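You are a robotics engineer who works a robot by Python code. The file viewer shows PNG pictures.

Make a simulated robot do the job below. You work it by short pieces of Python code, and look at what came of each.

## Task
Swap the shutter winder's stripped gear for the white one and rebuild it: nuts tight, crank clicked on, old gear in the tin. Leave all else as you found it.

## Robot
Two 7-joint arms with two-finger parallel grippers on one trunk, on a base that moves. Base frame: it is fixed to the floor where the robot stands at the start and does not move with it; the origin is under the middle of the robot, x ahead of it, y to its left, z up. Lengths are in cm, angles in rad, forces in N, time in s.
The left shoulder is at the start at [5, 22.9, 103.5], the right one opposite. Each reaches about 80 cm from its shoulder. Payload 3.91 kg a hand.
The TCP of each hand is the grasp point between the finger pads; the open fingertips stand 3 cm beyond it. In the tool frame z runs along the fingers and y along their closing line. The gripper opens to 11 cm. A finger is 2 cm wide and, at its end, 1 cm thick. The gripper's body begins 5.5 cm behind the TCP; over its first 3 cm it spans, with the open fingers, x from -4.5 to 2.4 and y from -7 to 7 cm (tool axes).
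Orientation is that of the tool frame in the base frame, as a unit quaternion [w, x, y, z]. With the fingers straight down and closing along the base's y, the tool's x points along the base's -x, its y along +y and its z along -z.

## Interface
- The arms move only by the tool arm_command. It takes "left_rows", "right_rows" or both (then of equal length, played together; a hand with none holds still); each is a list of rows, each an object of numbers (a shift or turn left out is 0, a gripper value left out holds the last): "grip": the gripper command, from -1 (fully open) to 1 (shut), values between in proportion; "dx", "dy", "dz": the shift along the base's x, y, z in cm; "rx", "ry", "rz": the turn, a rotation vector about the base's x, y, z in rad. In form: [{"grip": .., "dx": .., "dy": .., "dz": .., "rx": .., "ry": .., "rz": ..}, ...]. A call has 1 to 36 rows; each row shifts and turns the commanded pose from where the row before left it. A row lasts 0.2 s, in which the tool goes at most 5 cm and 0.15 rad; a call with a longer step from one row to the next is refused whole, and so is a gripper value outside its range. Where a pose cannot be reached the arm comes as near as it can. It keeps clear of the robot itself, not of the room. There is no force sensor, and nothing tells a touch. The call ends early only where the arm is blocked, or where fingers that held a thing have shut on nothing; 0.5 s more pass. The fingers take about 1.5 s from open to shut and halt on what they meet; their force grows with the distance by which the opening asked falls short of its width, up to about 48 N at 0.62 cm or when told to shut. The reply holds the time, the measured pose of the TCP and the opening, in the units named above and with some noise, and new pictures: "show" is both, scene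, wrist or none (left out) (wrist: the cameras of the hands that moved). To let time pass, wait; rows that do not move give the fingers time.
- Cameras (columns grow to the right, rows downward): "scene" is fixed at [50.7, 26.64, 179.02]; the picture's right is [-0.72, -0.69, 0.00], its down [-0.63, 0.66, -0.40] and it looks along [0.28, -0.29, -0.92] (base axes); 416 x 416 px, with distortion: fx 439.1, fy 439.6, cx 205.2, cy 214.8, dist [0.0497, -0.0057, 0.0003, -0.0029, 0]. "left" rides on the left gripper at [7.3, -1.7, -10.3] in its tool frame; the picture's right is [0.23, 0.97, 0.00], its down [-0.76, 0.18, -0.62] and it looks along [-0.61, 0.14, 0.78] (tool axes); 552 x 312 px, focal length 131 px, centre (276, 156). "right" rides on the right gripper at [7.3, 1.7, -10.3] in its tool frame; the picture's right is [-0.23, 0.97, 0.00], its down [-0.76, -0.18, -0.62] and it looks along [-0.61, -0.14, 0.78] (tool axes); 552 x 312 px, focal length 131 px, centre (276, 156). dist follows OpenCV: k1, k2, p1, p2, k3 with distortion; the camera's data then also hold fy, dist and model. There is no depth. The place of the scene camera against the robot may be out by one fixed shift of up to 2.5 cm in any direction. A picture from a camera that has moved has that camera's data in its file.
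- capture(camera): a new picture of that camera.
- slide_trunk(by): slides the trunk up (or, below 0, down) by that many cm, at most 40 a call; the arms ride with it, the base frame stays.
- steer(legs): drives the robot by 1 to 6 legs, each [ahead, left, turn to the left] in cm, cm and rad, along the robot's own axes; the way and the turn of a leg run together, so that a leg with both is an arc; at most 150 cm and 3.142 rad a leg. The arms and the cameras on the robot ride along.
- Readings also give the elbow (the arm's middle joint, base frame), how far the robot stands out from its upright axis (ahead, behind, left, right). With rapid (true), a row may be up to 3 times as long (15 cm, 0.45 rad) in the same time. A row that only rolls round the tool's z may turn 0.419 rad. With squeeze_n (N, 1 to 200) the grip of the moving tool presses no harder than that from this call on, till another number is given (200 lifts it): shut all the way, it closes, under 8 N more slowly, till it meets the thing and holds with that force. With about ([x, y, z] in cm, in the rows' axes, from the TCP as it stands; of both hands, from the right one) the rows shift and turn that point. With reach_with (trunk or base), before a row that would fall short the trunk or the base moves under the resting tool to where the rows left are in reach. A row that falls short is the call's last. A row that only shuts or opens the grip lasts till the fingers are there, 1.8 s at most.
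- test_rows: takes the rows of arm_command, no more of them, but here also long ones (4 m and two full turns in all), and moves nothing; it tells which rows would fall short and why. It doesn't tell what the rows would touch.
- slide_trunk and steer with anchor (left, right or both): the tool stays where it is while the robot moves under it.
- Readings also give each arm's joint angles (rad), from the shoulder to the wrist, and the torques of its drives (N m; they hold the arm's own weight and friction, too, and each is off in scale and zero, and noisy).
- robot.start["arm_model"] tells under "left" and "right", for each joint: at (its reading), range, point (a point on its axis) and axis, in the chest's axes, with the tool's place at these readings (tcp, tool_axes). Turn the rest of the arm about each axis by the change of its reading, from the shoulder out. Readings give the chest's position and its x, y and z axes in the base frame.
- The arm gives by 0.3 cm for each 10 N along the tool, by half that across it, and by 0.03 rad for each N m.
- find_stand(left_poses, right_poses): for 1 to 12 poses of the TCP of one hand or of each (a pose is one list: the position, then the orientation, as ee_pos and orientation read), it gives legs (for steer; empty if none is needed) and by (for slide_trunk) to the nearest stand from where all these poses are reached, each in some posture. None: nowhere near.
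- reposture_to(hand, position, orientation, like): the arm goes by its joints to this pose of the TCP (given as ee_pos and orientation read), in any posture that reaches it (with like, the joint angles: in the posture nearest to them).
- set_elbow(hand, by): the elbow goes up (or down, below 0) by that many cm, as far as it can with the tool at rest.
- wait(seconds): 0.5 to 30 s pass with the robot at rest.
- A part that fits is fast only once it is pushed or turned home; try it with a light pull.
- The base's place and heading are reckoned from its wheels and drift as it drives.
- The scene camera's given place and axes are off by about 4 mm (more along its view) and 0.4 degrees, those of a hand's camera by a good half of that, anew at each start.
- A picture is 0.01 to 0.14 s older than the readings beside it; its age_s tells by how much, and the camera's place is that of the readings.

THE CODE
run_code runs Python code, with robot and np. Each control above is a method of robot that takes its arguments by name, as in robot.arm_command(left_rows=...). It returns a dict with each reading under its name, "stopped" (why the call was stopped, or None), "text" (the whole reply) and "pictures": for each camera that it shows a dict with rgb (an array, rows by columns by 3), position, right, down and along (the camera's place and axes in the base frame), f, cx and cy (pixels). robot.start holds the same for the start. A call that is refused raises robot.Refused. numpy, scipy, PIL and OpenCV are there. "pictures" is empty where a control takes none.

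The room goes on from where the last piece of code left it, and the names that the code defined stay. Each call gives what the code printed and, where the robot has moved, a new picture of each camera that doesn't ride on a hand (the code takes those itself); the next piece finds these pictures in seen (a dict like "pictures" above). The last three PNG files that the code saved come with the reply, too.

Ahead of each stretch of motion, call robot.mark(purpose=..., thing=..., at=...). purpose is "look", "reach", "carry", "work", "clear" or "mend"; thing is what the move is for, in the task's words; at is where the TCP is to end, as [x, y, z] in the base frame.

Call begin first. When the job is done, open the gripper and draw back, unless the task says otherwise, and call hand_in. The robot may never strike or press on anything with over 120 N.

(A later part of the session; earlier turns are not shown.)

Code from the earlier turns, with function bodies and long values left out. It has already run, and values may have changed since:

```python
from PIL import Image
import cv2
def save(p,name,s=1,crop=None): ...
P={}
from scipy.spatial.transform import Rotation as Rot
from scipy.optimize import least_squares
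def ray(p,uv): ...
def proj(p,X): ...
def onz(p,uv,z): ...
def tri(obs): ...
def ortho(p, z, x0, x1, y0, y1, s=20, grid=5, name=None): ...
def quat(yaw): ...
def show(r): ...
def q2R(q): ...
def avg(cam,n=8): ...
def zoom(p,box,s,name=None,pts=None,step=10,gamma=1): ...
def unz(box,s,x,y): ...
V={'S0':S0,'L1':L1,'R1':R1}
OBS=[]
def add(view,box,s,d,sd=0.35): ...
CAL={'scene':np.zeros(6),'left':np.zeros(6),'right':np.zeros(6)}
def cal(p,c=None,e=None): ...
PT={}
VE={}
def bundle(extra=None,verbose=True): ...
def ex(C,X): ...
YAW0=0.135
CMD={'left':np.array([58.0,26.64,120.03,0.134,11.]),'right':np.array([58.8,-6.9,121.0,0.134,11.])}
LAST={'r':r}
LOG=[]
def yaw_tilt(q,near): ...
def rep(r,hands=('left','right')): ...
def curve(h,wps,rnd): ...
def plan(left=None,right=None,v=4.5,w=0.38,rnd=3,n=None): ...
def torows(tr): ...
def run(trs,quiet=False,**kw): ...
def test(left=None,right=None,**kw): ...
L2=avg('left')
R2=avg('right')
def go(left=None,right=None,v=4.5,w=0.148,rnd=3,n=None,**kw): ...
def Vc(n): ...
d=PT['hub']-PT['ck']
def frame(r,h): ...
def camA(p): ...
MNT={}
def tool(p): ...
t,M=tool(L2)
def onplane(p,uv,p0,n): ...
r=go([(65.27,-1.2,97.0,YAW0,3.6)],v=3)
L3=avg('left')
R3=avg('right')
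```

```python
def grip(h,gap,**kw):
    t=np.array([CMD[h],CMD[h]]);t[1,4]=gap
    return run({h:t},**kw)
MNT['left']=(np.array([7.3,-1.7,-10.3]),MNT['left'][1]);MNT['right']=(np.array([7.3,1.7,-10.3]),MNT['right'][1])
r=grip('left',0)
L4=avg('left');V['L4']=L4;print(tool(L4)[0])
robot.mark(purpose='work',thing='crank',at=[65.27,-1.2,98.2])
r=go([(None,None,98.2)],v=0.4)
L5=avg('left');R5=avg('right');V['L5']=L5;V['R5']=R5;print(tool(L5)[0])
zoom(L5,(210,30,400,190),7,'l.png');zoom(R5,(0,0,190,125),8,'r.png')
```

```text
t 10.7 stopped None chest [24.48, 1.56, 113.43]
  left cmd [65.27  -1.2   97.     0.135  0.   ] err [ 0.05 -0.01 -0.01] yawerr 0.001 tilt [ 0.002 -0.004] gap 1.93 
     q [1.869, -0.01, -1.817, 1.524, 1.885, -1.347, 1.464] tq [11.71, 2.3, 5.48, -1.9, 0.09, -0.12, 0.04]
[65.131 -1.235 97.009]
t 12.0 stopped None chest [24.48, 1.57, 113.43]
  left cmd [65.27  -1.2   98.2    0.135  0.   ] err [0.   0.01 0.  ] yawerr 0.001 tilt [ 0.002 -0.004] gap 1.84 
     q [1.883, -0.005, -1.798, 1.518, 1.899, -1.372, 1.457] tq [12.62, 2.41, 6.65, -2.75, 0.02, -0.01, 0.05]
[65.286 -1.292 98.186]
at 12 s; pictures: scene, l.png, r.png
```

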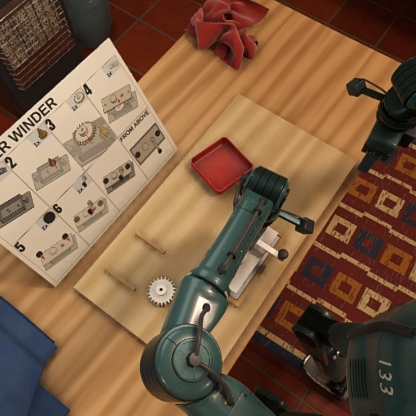

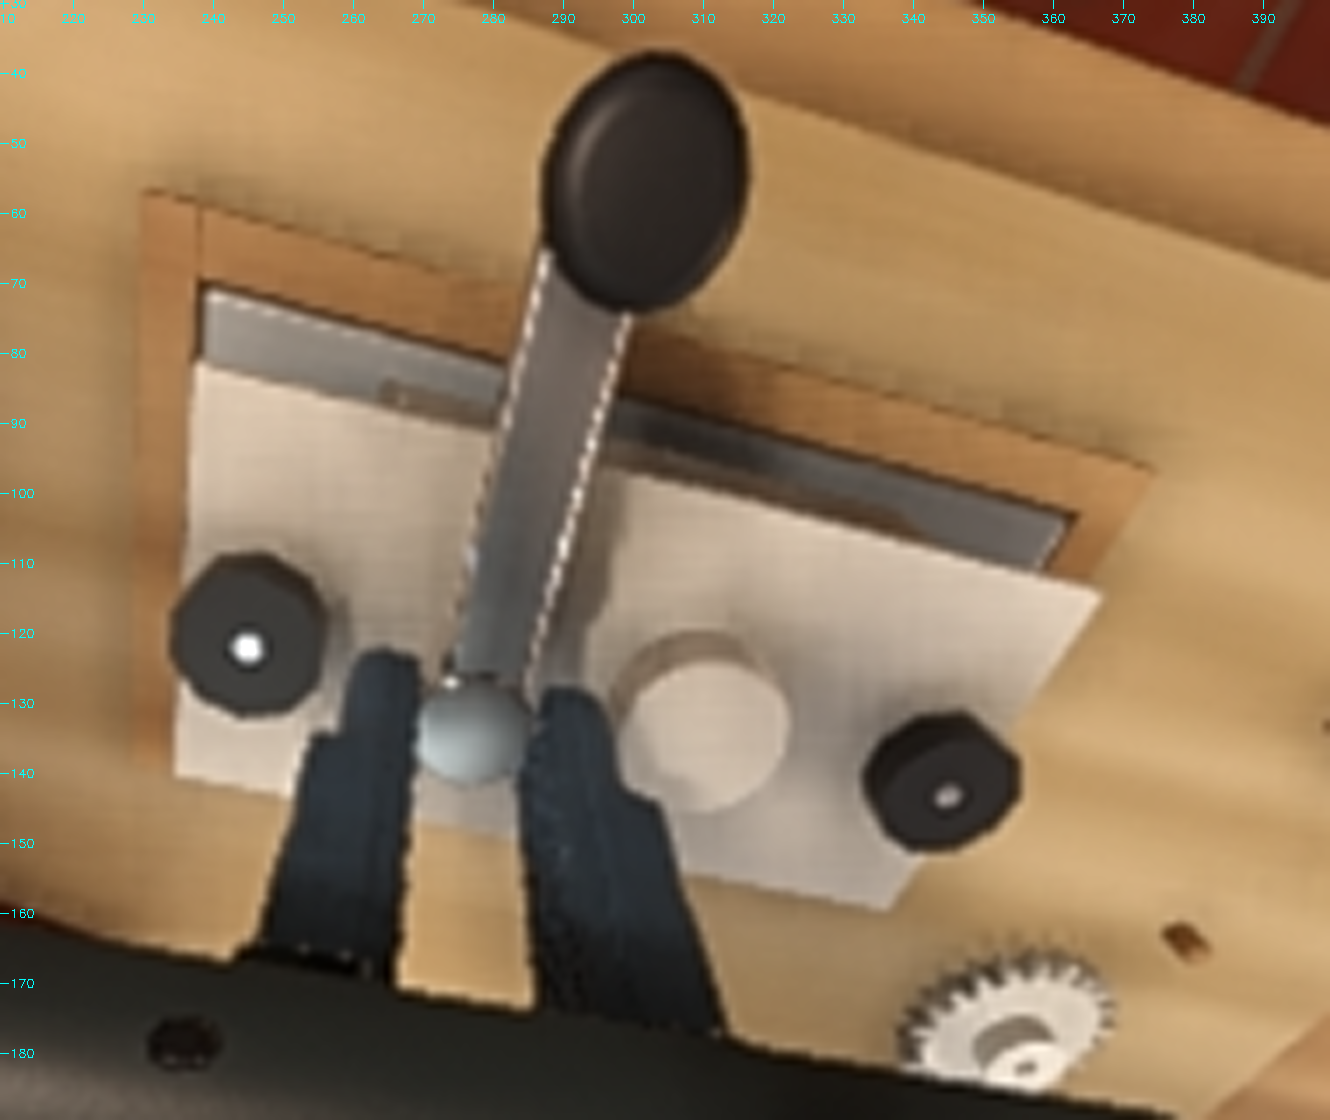

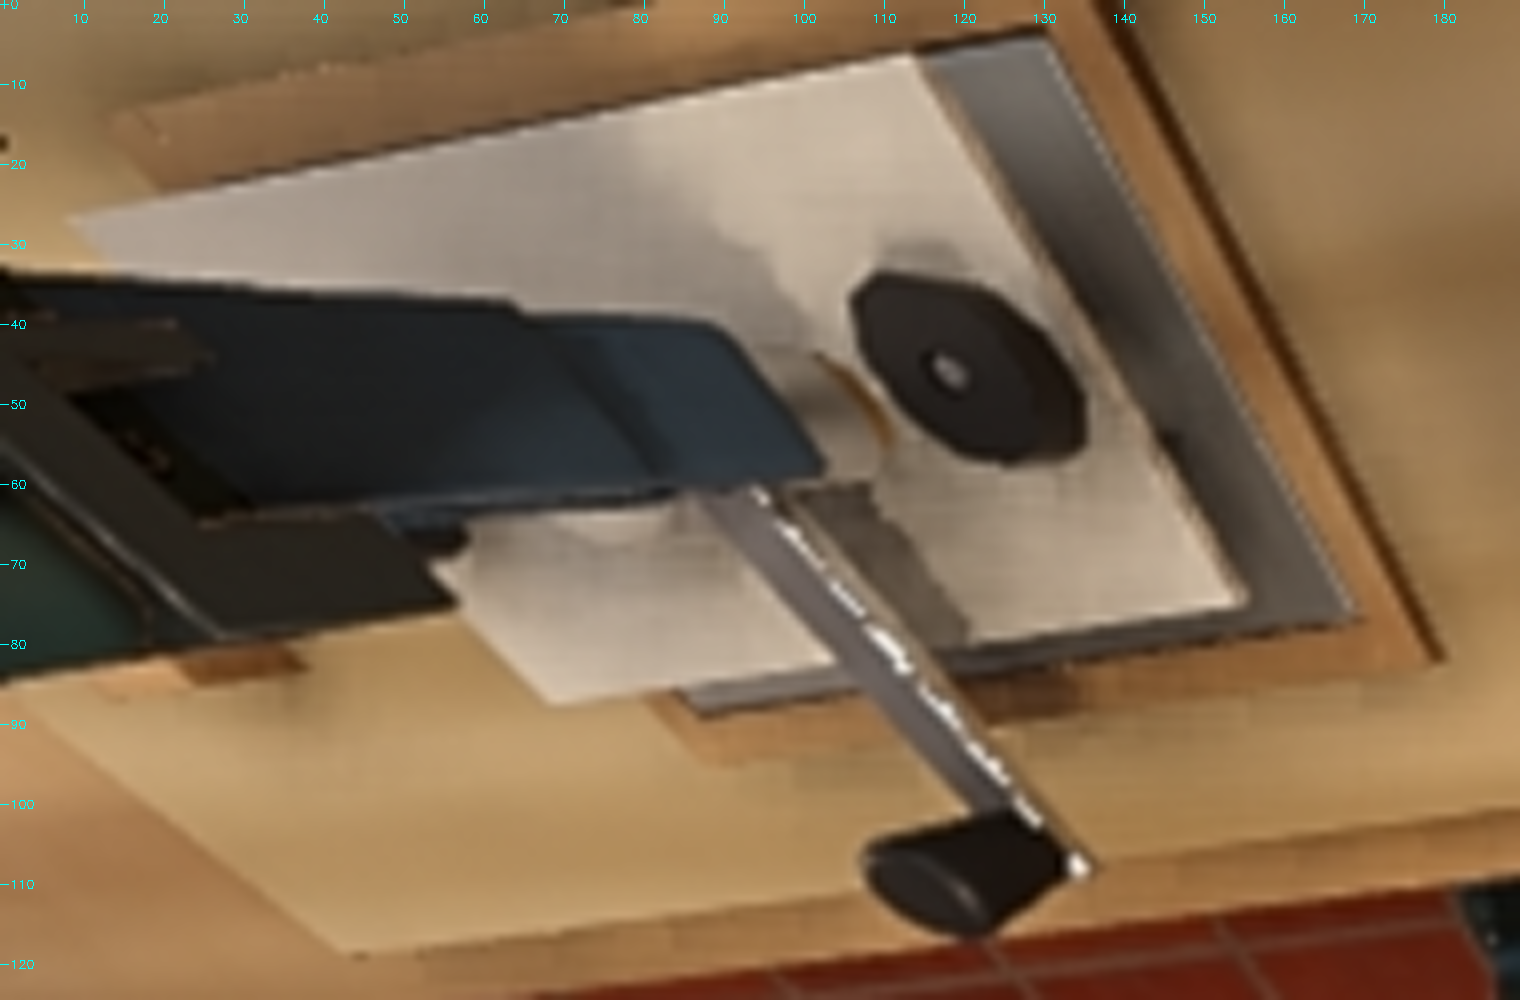

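```python
b=(250,105,310,160)
Image.fromarray(np.hstack([zoom(p,b,8) for p in (L3,L4,L5)])).save('l.png')
b=(70,25,150,120)
Image.fromarray(np.hstack([zoom(p,b,6) for p in (R2,R3,R5)])).save('r.png')
print(LOG[-2][1]['text']);print(LOG[-1][1]['text'])
def fk(h,q,r=None):
    m=robot.start['arm_model'][h];Rm=np.eye(3);tt=np.zeros(3);pts=[];axs=[]
    for i in range(7):
        a=np.array(m['axis'][i]);a/=np.linalg.norm(a);p=np.array(m['point'][i])
        pts.append(Rm@p+tt);axs.append(Rm@a)
        Ri=Rot.from_rotvec(a*(q[i]-m['at'][i])).as_matrix()
        tt=tt+Rm@(p-Ri@p);Rm=Rm@Ri
    tcp=Rm@np.array(m['tcp'])+tt;Ax=Rm@np.array(m['tool_axes']).T
    C=Rot.from_euler('z',0.1339).as_matrix();c=np.array([24.47,1.57,113.435])
    return C@tcp+c,C@Ax,np.array(pts)@C.T+c,np.array(axs)@C.T
def jac(h,q):
    t,A,p,a=fk(h,q);return np.hstack([np.cross(a,t-p)/100,a])
for c,x in LOG: print(fk('left',x['left_joint angles'])[0],x['left_ee_pos'])
print(jac('left',r['left_joint angles']).T)
```

```text
t: 10.7
left_ee_pos: [65.32, -1.21, 96.99]
left_orientation: [0.002, -0.068, 0.998, 0.001]
left_finger_gap: 1.93
left_joint angles: [1.869, -0.01, -1.817, 1.524, 1.885, -1.347, 1.464]
left_joint torques: [11.71, 2.3, 5.48, -1.9, 0.09, -0.12, 0.04]
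left_elbow: [56.3, 26.53, 121.94]
right_ee_pos: [58.05, -26.77, 106.95]
right_orientation: [-0.002, 0.993, 0.121, -0.001]
right_finger_gap: 5.0
right_joint angles: [2.321, 1.449, -1.861, 2.281, -1.196, 1.854, 0.763]
right_joint torques: [4.96, -4.93, 5.18, -1.73, -0.07, -0.02, -0.01]
right_elbow: [41.32, -49.59, 116.83]
left joints allow a turn about the tool's z of: [4.363, -1.92]
trunk travel left (down, up): [-35.4, 14.9]
robot x, y, heading: [24.34, 1.78, 0.135]
stands out: [44.4, 29.5, 29.5, 59.8]
chest position: [24.48, 1.56, 113.43]
chest axes: [[0.991, 0.1336, 0.0001], [-0.1336, 0.991, 0.0001], [-0.0001, -0.0001, 1.0]]
t: 12.0
left_ee_pos: [65.27, -1.19, 98.2]
left_orientation: [0.002, -0.068, 0.998, 0.001]
left_finger_gap: 1.84
left_joint angles: [1.883, -0.005, -1.798, 1.518, 1.899, -1.372, 1.457]
left_joint torques: [12.62, 2.41, 6.65, -2.75, 0.02, -0.01, 0.05]
left_elbow: [56.08, 26.97, 122.52]
right_ee_pos: [58.04, -26.76, 106.95]
right_orientation: [-0.002, 0.993, 0.121, -0.001]
right_finger_gap: 5.0
right_joint angles: [2.321, 1.449, -1.861, 2.281, -1.196, 1.854, 0.763]
right_joint torques: [5.08, -5.45, 5.26, -1.87, -0.05, -0.04, 0.01]
right_elbow: [41.32, -49.59, 116.83]
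left joints allow a turn about the tool's z of: [4.363, -1.92]
trunk travel left (down, up): [-35.4, 14.9]
robot x, y, heading: [24.34, 1.78, 0.135]
stands out: [44.4, 29.5, 29.5, 59.8]
chest position: [24.48, 1.57, 113.43]
chest axes: [[0.991, 0.1336, 0.0], [-0.1336, 0.991, 0.0], [0.0, 0.0, 1.0]]
[ 65.049  -1.573 102.97 ] [65.13, -1.55, 103.02]
[65.091 -1.359 97.079] [65.21, -1.25, 97.14]
[65.157 -1.37  97.02 ] [65.32, -1.21, 96.99]
[65.219 -1.276 98.175] [65.27, -1.19, 98.2]
[[ 0.151  0.256 -0.062 -0.324 -0.18   0.047 -0.   ]
 [ 0.02   0.323 -0.263 -0.02  -0.046 -0.184  0.   ]
 [ 0.35   0.096  0.295 -0.099 -0.    -0.    -0.   ]
 [ 0.134 -0.304 -0.944  0.268 -0.244 -0.969 -0.002]
 [-0.991 -0.041 -0.122  0.263  0.949 -0.248 -0.002]
 [ 0.     0.952 -0.307 -0.927  0.199 -0.002  1.   ]]
at 12 s; pictures: l.png, r.png
```

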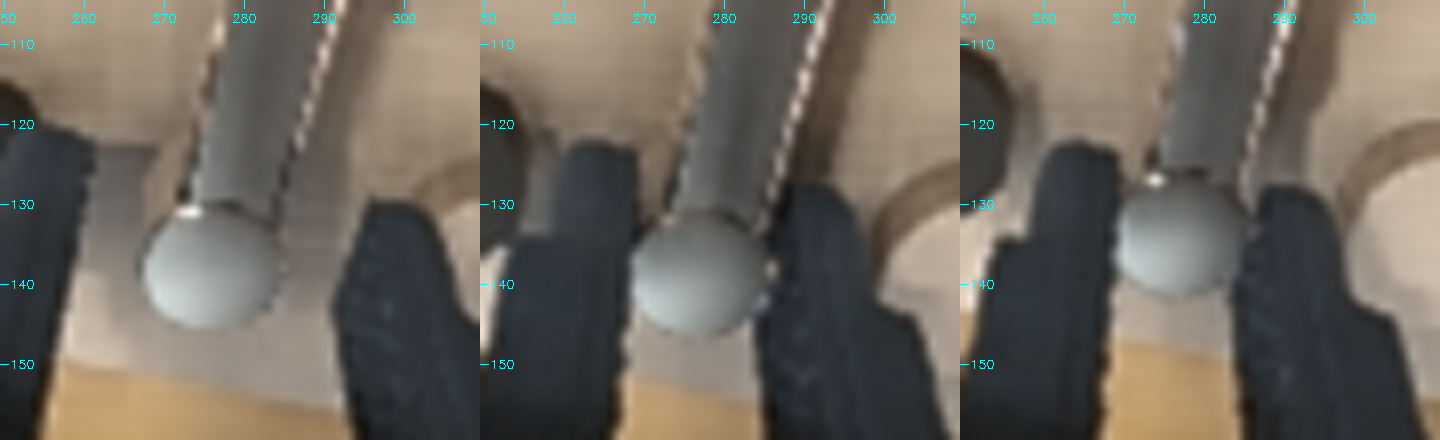

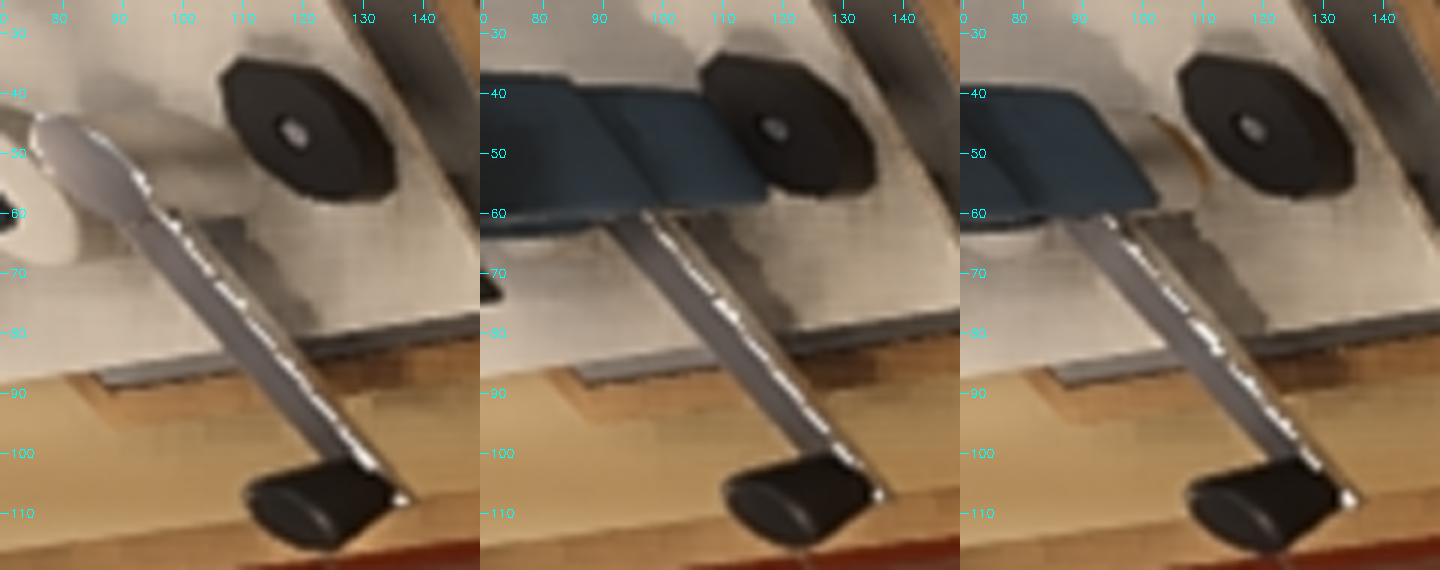

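```python
def wait(s=0.5,hands=('left',)):
    r=robot.wait(seconds=s);LAST['r']=r;LOG.append(({h:c.copy() for h,c in CMD.items()},r))
    if hands: rep(r,hands)
    return r
for i in range(3): wait(0.6)
L6=avg('left');R6=avg('right')
b=(70,25,180,120)
Image.fromarray(np.hstack([zoom(p,b,7) for p in (R3,R6)])).save('r.png')
```

```text
t 12.6 stopped None chest [24.48, 1.57, 113.43]
  left cmd [65.27  -1.2   98.2    0.135  0.   ] err [ 0.01  0.02 -0.01] yawerr 0.001 tilt [ 0.002 -0.002] gap 1.84 
     q [1.883, -0.005, -1.798, 1.518, 1.899, -1.372, 1.457] tq [12.18, 2.04, 6.36, -2.64, -0.06, 0.01, 0.0]
t 13.2 stopped None chest [24.48, 1.57, 113.43]
  left cmd [65.27  -1.2   98.2    0.135  0.   ] err [ 0.01  0.02 -0.02] yawerr 0.001 tilt [ 0.002 -0.002] gap 1.84 
     q [1.883, -0.005, -1.798, 1.518, 1.899, -1.372, 1.457] tq [12.55, 2.23, 6.29, -2.53, -0.06, 0.04, 0.03]
t 13.8 stopped None chest [24.48, 1.57, 113.43]
  left cmd [65.27  -1.2   98.2    0.135  0.   ] err [ 0.01  0.02 -0.02] yawerr 0.001 tilt [ 0.002 -0.002] gap 1.84 
     q [1.883, -0.005, -1.798, 1.518, 1.899, -1.372, 1.457] tq [12.54, 2.11, 6.43, -2.52, -0.06, 0.01, 0.03]
at 14 s; pictures: scene, r.png
```

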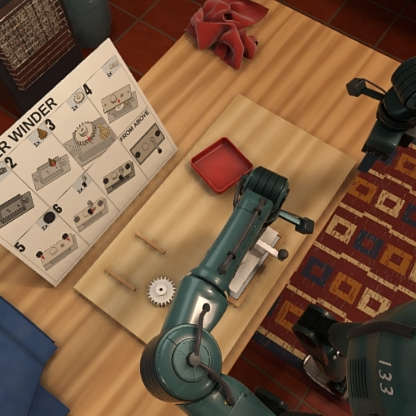

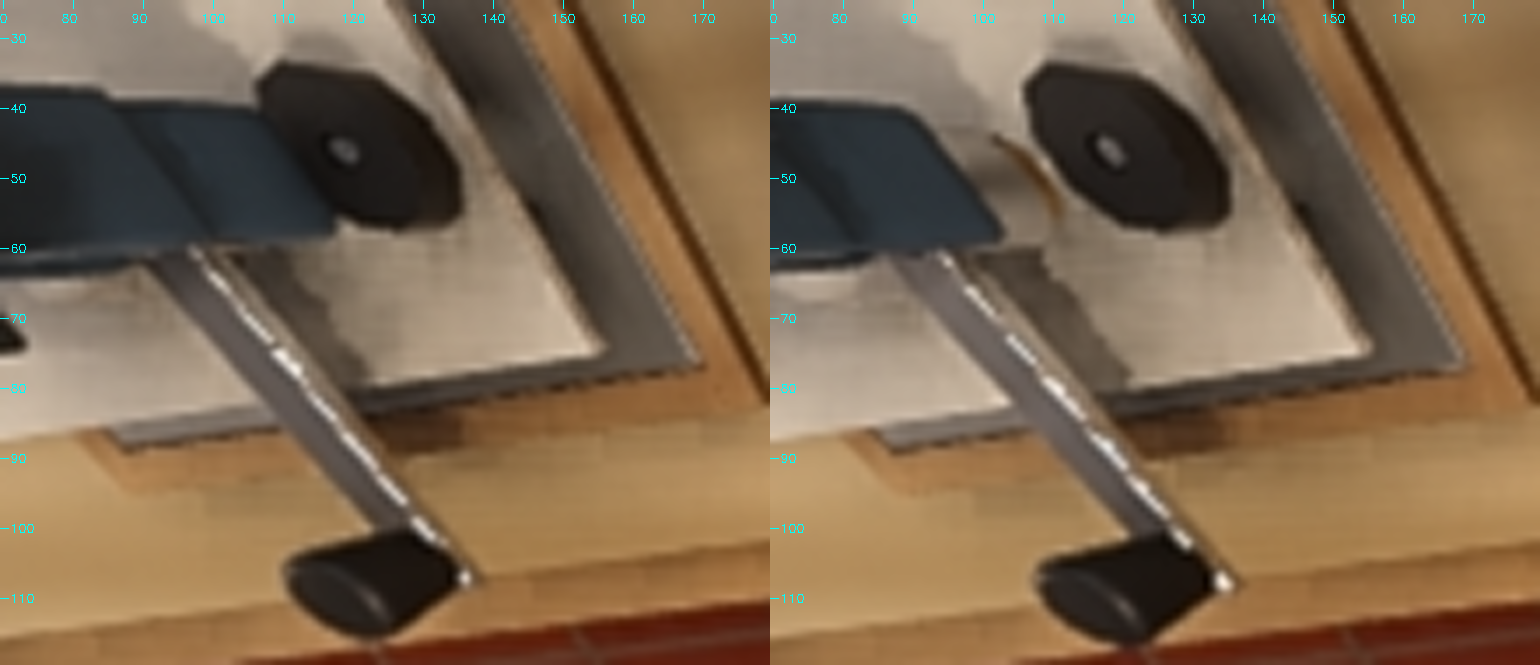

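```python
robot.mark(purpose='work',thing='crank',at=[65.27,-1.2,98.5])
r=go([(None,None,98.5)],v=0.4)
L7=avg('left');R7=avg('right')
b=(70,25,180,120)
Image.fromarray(np.hstack([zoom(p,b,7) for p in (R6,R7)])).save('r.png')
b=(250,105,310,160)
Image.fromarray(np.hstack([zoom(p,b,8) for p in (L5,L6,L7)])).save('l.png')
```

```text
t 14.5 stopped None chest [24.5, 1.57, 113.43]
  left cmd [65.27  -1.2   98.5    0.135  0.   ] err [ 0.   -0.04  0.  ] yawerr 0.001 tilt [ 0.004 -0.004] gap 1.84 
     q [1.888, -0.007, -1.794, 1.518, 1.902, -1.377, 1.459] tq [12.89, 1.68, 6.69, -2.71, 0.13, -0.01, -0.02]
at 14 s; pictures: scene, r.png, l.png
```

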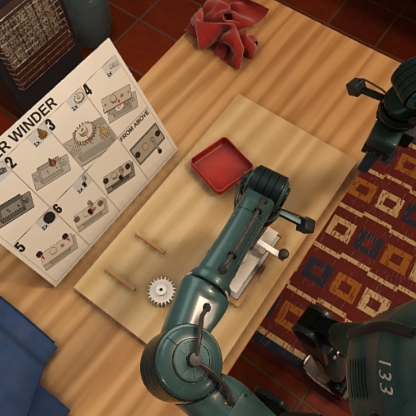

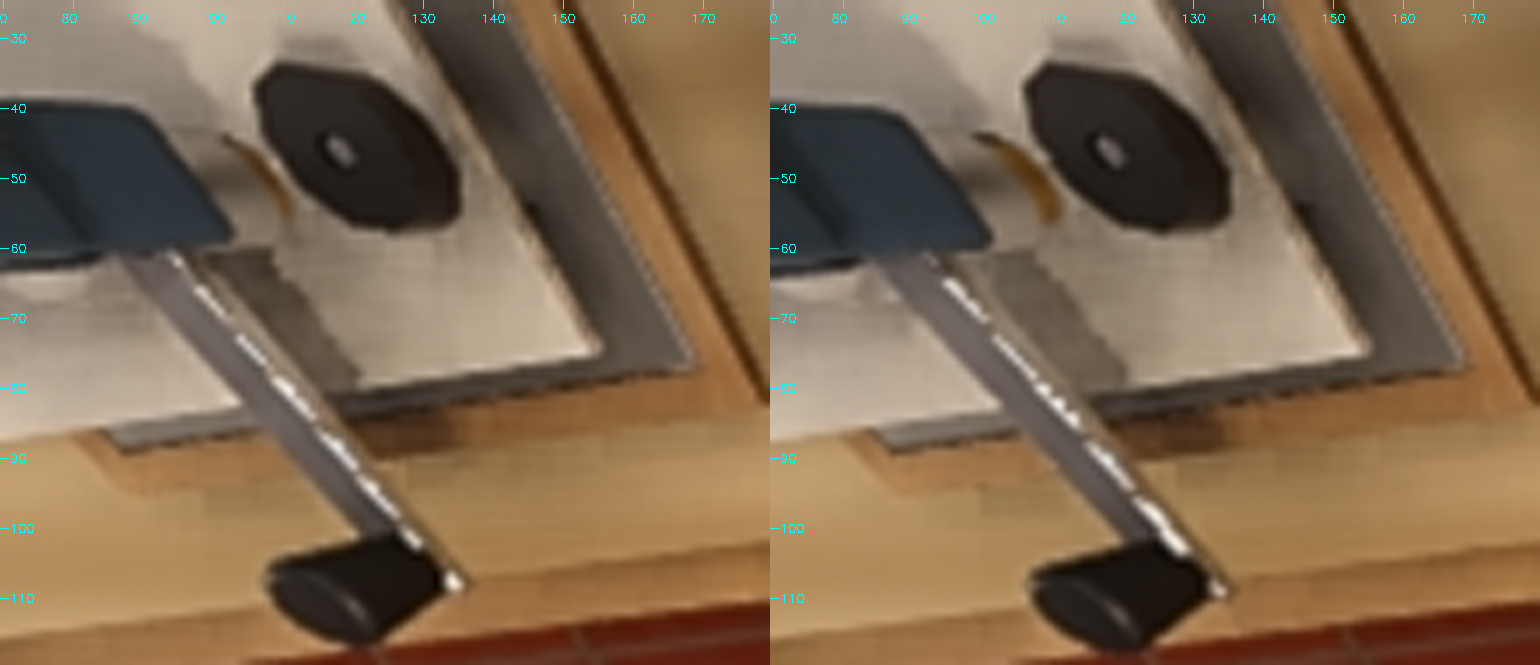

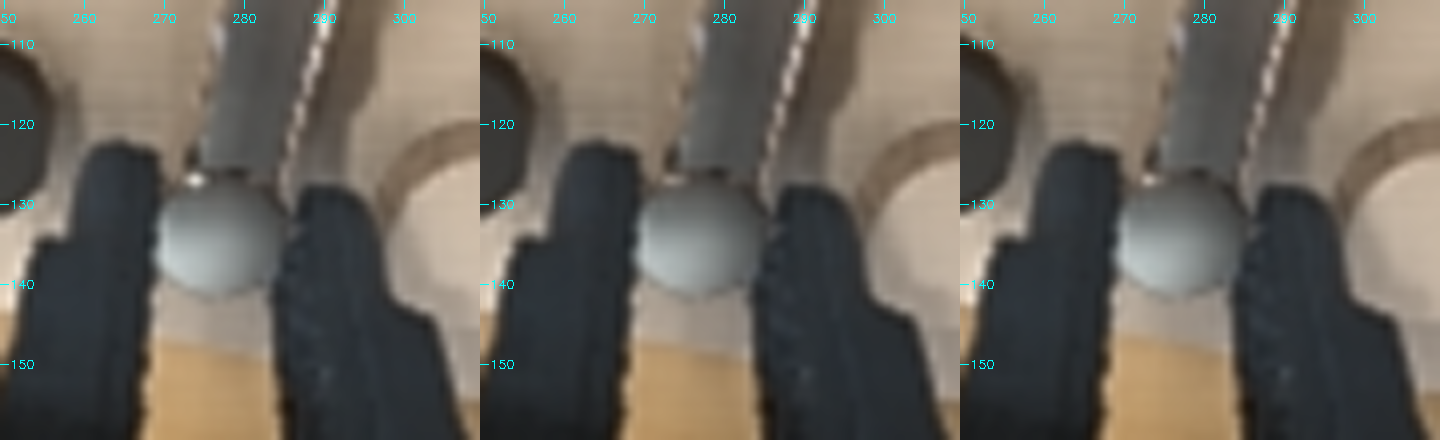

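```python
def seq(h,*parts,**kw):
    """parts: ('m',wps,dict) move; ('g',gap) grip row; ('h',n) hold rows; all in one call"""
    start=CMD[h].copy();tr=[start.copy()]
    for p in parts:
        CMD[h]=tr[-1].copy()
        if p[0]=='m':
            o=dict(v=4.5,w=.148);o.update(p[2] if len(p)>2 else {})
            tr+=list(plan(**{h:p[1]},**o)[h][1:])
        elif p[0]=='g': x=tr[-1].copy();x[4]=p[1];tr.append(x)
        elif p[0]=='h': tr+=[tr[-1].copy() for i in range(p[1])]
    CMD[h]=start
    return run({h:np.array(tr)},**kw)
robot.mark(purpose='mend',thing='crank',at=[65.27,-1.2,96.8])
r=seq('left',('m',[(None,None,98.2)]),('g',2.5),('h',1),('m',[(None,None,96.8)],dict(v=.8)))
L8=avg('left');R8=avg('right');V['L8']=L8;V['R8']=R8
r=seq('left',('g',0),('h',3))
L9=avg('left');R9=avg('right');V['L9']=L9;V['R9']=R9
b=(70,25,180,120)
Image.fromarray(np.hstack([zoom(p,b,7) for p in (R3,R9)])).save('r.png')
b=(250,105,310,160)
Image.fromarray(np.hstack([zoom(p,b,8) for p in (L4,L8,L9)])).save('l.png')
```

```text
t 16.3 stopped None chest [24.48, 1.57, 113.44]
  left cmd [65.27  -1.2   96.8    0.135  2.5  ] err [ 0.01 -0.03  0.07] yawerr -0.001 tilt [0.002 0.   ] gap 2.54 
     q [1.859, -0.007, -1.812, 1.524, 1.878, -1.354, 1.464] tq [11.28, 1.96, 6.01, -2.49, 0.07, 0.01, -0.01]
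t 17.5 stopped None chest [24.48, 1.57, 113.43]
  left cmd [65.27  -1.2   96.8    0.135  0.   ] err [ 0.02 -0.04  0.08] yawerr -0.001 tilt [0. 0.] gap 1.9 
     q [1.859, -0.007, -1.81, 1.525, 1.876, -1.353, 1.464] tq [11.8, 1.85, 5.75, -2.03, 0.08, -0.05, 0.03]
at 18 s; pictures: scene, r.png, l.png
```

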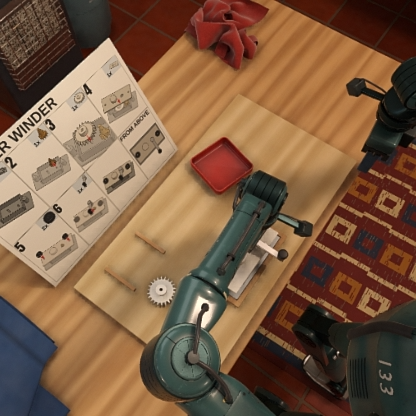

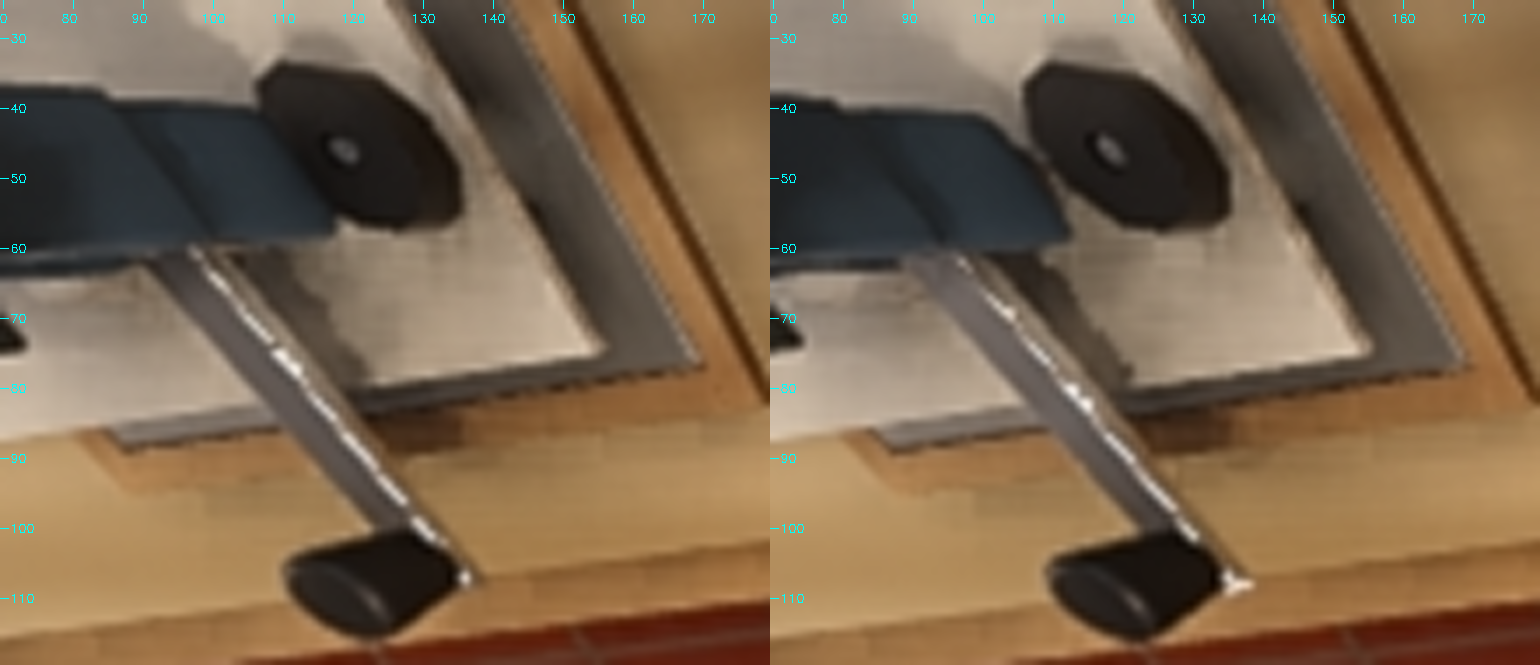

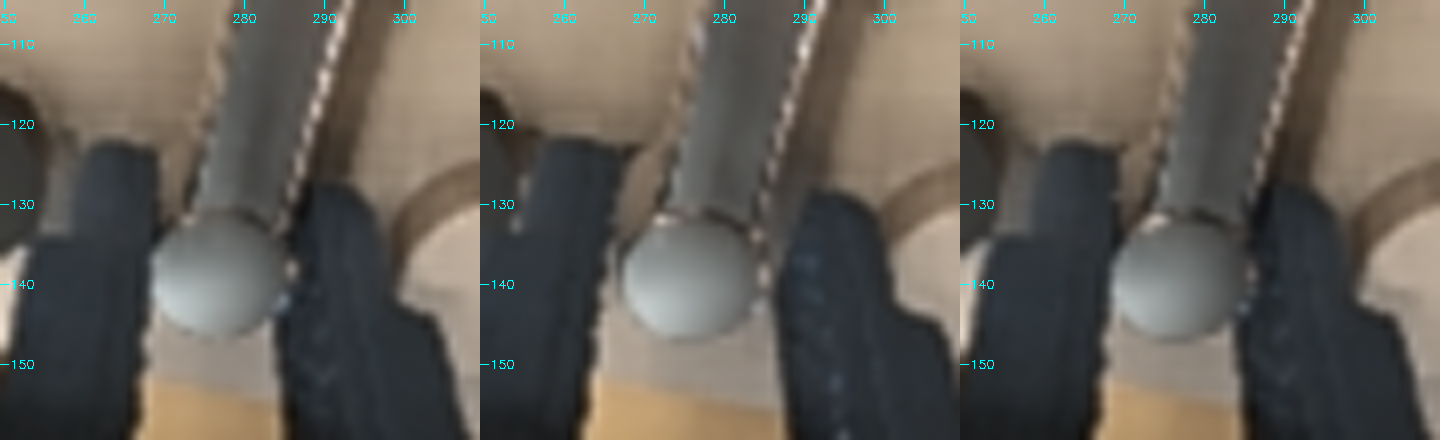

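```python
def shift(pa,pb,box,m=6):
    x0,y0,x1,y1=box;s=8
    A=cv2.resize(pa['fl'][y0:y1,x0:x1],None,fx=s,fy=s,interpolation=cv2.INTER_CUBIC)
    B=cv2.resize(pb['fl'][y0-m:y1+m,x0-m:x1+m],None,fx=s,fy=s,interpolation=cv2.INTER_CUBIC)
    c=cv2.matchTemplate(B,A,cv2.TM_CCOEFF_NORMED);_,mx,_,loc=cv2.minMaxLoc(c)
    return np.array(loc)/s-m,mx
print(shift(L4,L5,(270,128,284,150)))
robot.mark(purpose='work',thing='crank',at=[65.27,-1.2,100])
r=go([(None,None,97.6)],v=0.4)
L10=avg('left');d,_=shift(L9,L10,(270,128,284,150));print(d,_)
if abs(d[1])<1:
    r=go([(None,None,100.0)],v=1.2)
    L10=avg('left');print(shift(L9,L10,(270,128,284,150)))
R10=avg('right');V['L10']=L10;V['R10']=R10
zoom(L10,(210,30,400,190),7,'l.png');zoom(R10,(0,0,190,125),8,'r.png')
```

```text
(array([ 0.  , -4.75]), 0.9188128709793091)
t 18.8 stopped None chest [24.49, 1.57, 113.42]
  left cmd [65.27  -1.2   97.6    0.135  0.   ] err [ 0.06 -0.02  0.04] yawerr 0.001 tilt [0. 0.] gap 1.9 
     q [1.883, -0.007, -1.813, 1.522, 1.901, -1.354, 1.457] tq [12.5, 1.68, 6.45, -2.28, 0.04, 0.06, 0.0]
[0. 0.] 0.9832007884979248
t 19.9 stopped None chest [24.48, 1.57, 113.42]
  left cmd [ 65.27   -1.2   100.      0.135   0.   ] err [ 0.06 -0.19  0.08] yawerr -0.001 tilt [0. 0.] gap 1.9 
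     q [1.913, -0.005, -1.773, 1.504, 1.93, -1.401, 1.443] tq [12.36, 2.36, 6.24, -2.73, 0.11, -0.07, 0.01]
(array([ 0.125, -0.125]), 0.9530189633369446)
at 20 s; pictures: scene, l.png, r.png
```

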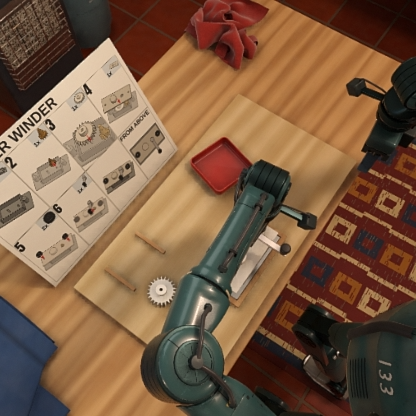

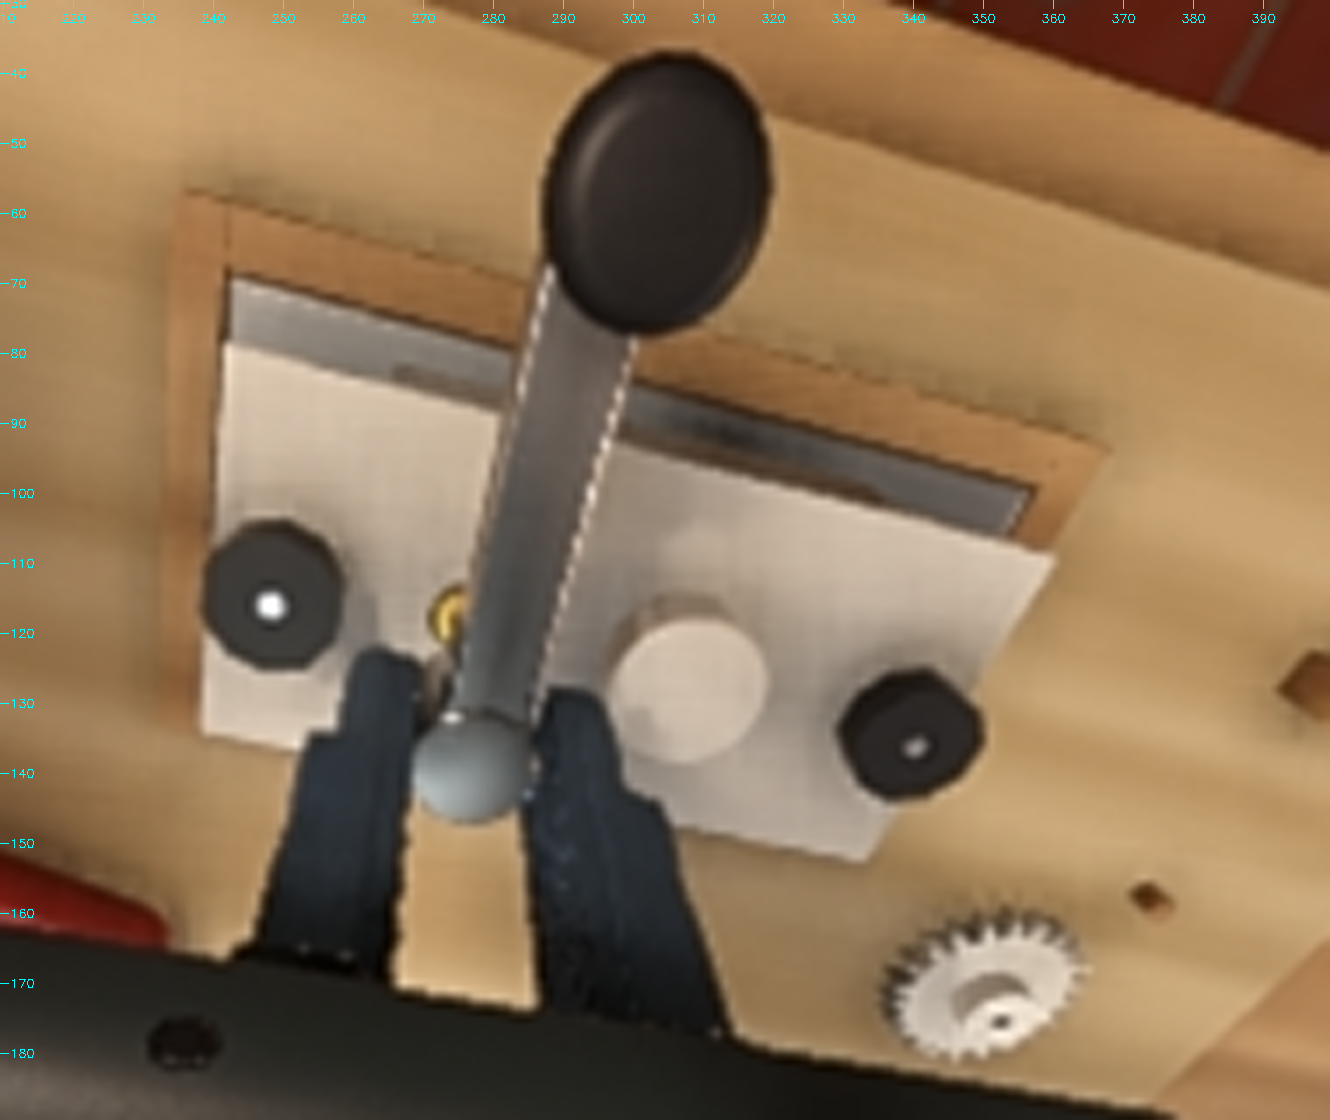

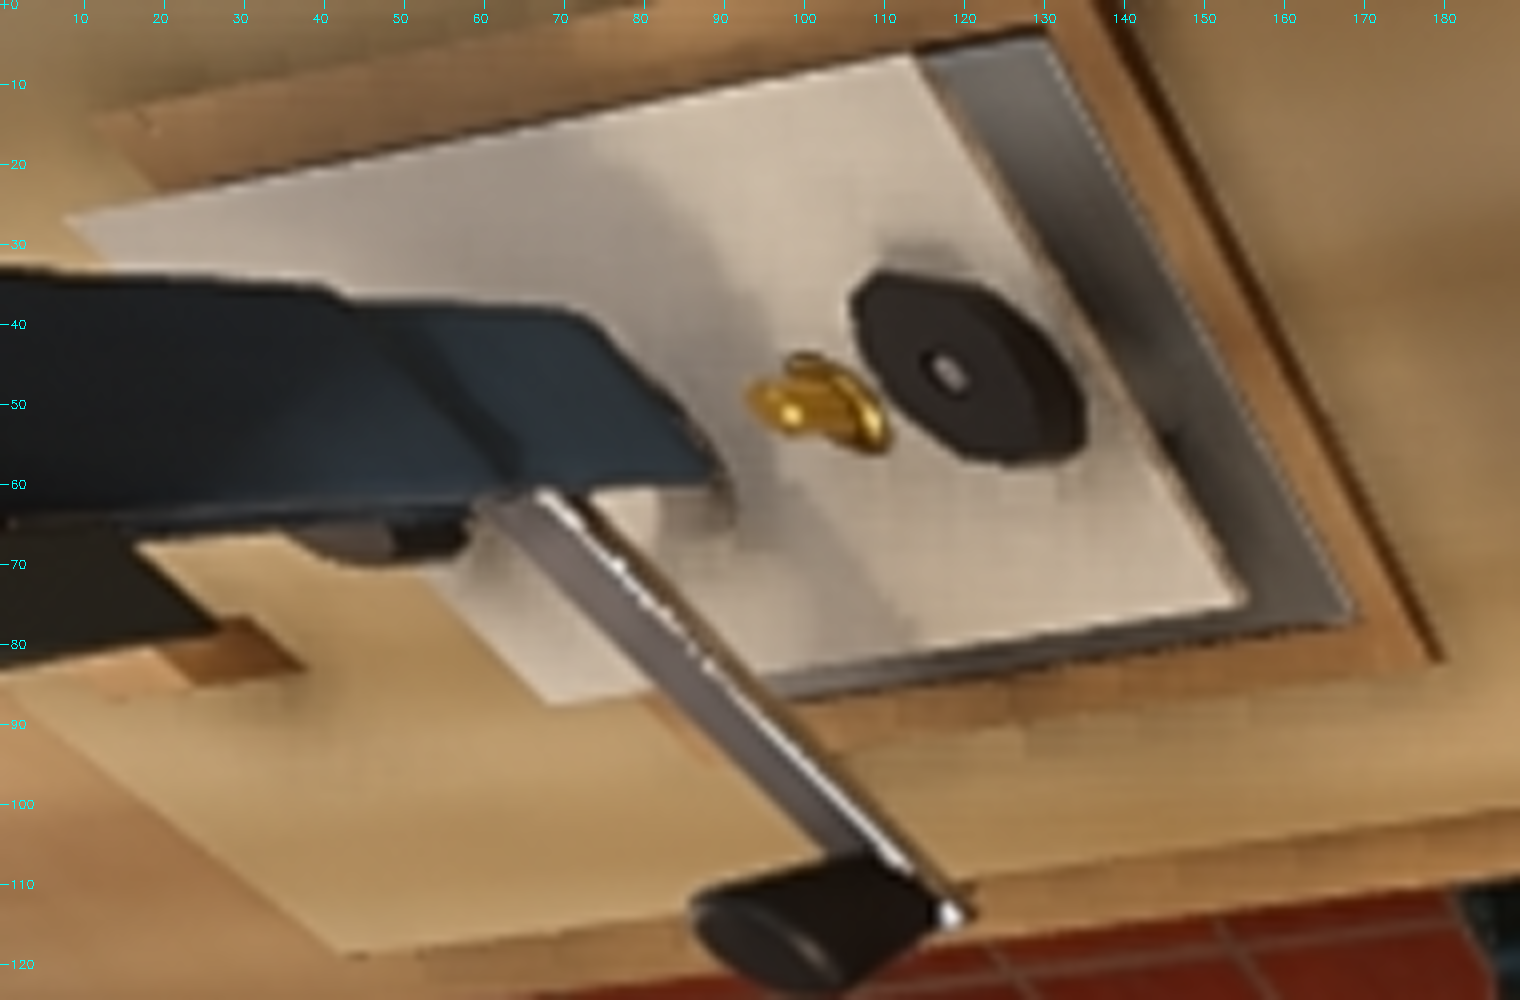

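```python
import inspect
add('L3',(210,30),7,dict(studL=(971,833),studR=(238,683),hub=(464,763),cNL=(1139,624),cNR=(181,383),cFR=(163,808),cFL=(906,944),peg=(1222,979,.6),bNL=(1097,541),bNR=(196,304)))
add('L10',(210,30),7,dict(studL=(915,747),studR=(270,605),knob=(688,689),cNL=(1057,558),cNR=(225,342),cFR=(201,732),cFL=(865,860),peg=(1161,906,.6),bNL=(1031,490),bNR=(233,277),gear=(1001,1021)))
def bundle(extra=None,verbose=True):
    names=sorted({o[1] for o in OBS if sum(x[1]==o[1] for x in OBS)>1})
    views=sorted({o[0] for o in OBS if V[o[0]]['cam']!='scene'})
    cams=['scene','left','right']
    x0=np.concatenate([CAL[c] for c in cams]+[VE.get(v,np.zeros(6)) for v in views]+[PT[n] if n in PT else tri([(V[o[0]],o[2]) for o in OBS if o[1]==n])[0] for n in names])
    G={}
    for v,n,uv,sd in OBS:
        if n in names: G.setdefault(v,[]).append((n,uv,sd))
    def unpack(x):
        C={c:x[6*i:6*i+6] for i,c in enumerate(cams)}
        E={v:x[18+6*i:24+6*i] for i,v in enumerate(views)}
        k=18+6*len(views)
        return C,E,{n:x[k+3*i:k+3*i+3] for i,n in enumerate(names)}
    def f(x):
        C,E,X=unpack(x);res=[]
        for v,g in G.items():
            Q=cal(V[v],C[V[v]['cam']],E.get(v))
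            res.append(((proj(Q,[X[a[0]] for a in g]).reshape(-1,2)-np.array([a[1] for a in g]))/np.array([a[2] for a in g])[:,None]).ravel())
        res.append(C['scene']/np.array([1.5]*3+[.007]*3))
        for c in cams[1:]: res.append(C[c]/np.array([.2]*3+[.004]*3))
        for v in views: res.append(E[v]/np.array([.06]*3+[.002]*3))
        if extra: res.append(np.array(extra(C,X)))
        return np.concatenate(res)
    s=least_squares(f,x0,loss='soft_l1',f_scale=2)
    C,E,X=unpack(s.x);CAL.update(C);PT.update(X);VE.update(E)
    cov=np.linalg.inv(s.jac.T@s.jac);sC,_,sX=unpack(np.sqrt(np.diag(cov)))
    print('cost',s.cost,len(s.fun)-len(x0))
    for c in cams: print(c,C[c],sC[c])
    for n in (names if verbose is True else verbose): print(n,X[n],sX[n])
    i=0
    for v,g in G.items():
        for n,uv,sd in g:
            if np.abs(s.fun[i:i+2]).max()>2.2: print('  big',v,n,s.fun[i:i+2]*sd)
            i+=2
bundle(ex,['hub','peg','block','studL','studR','knob','gear','B1','cNL'])
HUBTCP=np.array([65.28,-1.25,96.87])
tgt=HUBTCP[:2]+(PT['peg']-PT['hub'])[:2];print(tgt)
robot.mark(purpose='carry',thing='crank',at=[tgt[0],tgt[1],93.4])
r=go([(tgt[0],tgt[1],100.2),(tgt[0],tgt[1],96.0)],v=4,rnd=2)
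L11=avg('left');R11=avg('right');V['L11']=L11;V['R11']=R11
zoom(L11,(150,30,340,190),7,'l.png');zoom(R11,(0,0,190,125),8,'r.png')
```

```text
cost 31.90025422808193 154
scene [-0.884  0.9   -1.396 -0.003  0.002  0.007] [0.486 0.483 0.321 0.005 0.005 0.003]
left [-0.1    0.023  0.149  0.     0.001  0.002] [0.1   0.121 0.139 0.003 0.002 0.002]
right [-0.051 -0.072 -0.175  0.003  0.001 -0.001] [0.086 0.131 0.146 0.003 0.002 0.002]
hub [65.126 -1.333 95.268] [0.09  0.091 0.19 ]
peg [67.345 21.104 89.818] [0.13  0.152 0.212]
block [60.447 20.154 90.834] [0.117 0.138 0.195]
studL [64.108  8.103 93.765] [0.095 0.11  0.181]
studR [65.86  -4.946 93.767] [0.083 0.083 0.181]
knob [64.676  3.148 93.669] [0.093 0.099 0.193]
gear [72.008 18.692 91.035] [0.128 0.139 0.202]
B1 [52.759 26.078 88.931] [0.135 0.169 0.21 ]
cNL [60.122  8.996 92.381] [0.095 0.111 0.181]
  big L1 B4 [-1.642 -0.178]
[67.498 21.188]
t 21.9 stopped None chest [24.49, 1.57, 113.44]
  left cmd [67.498 21.188 96.     0.135  0.   ] err [ 0.022 -0.098 -0.06 ] yawerr -0.001 tilt [0.002 0.   ] gap 1.9 
     q [1.868, 0.611, -1.901, 1.789, 1.775, -1.37, 1.117] tq [12.45, -1.07, 6.45, -1.68, 0.05, -0.02, 0.06]
at 22 s; pictures: scene, l.png, r.png
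```

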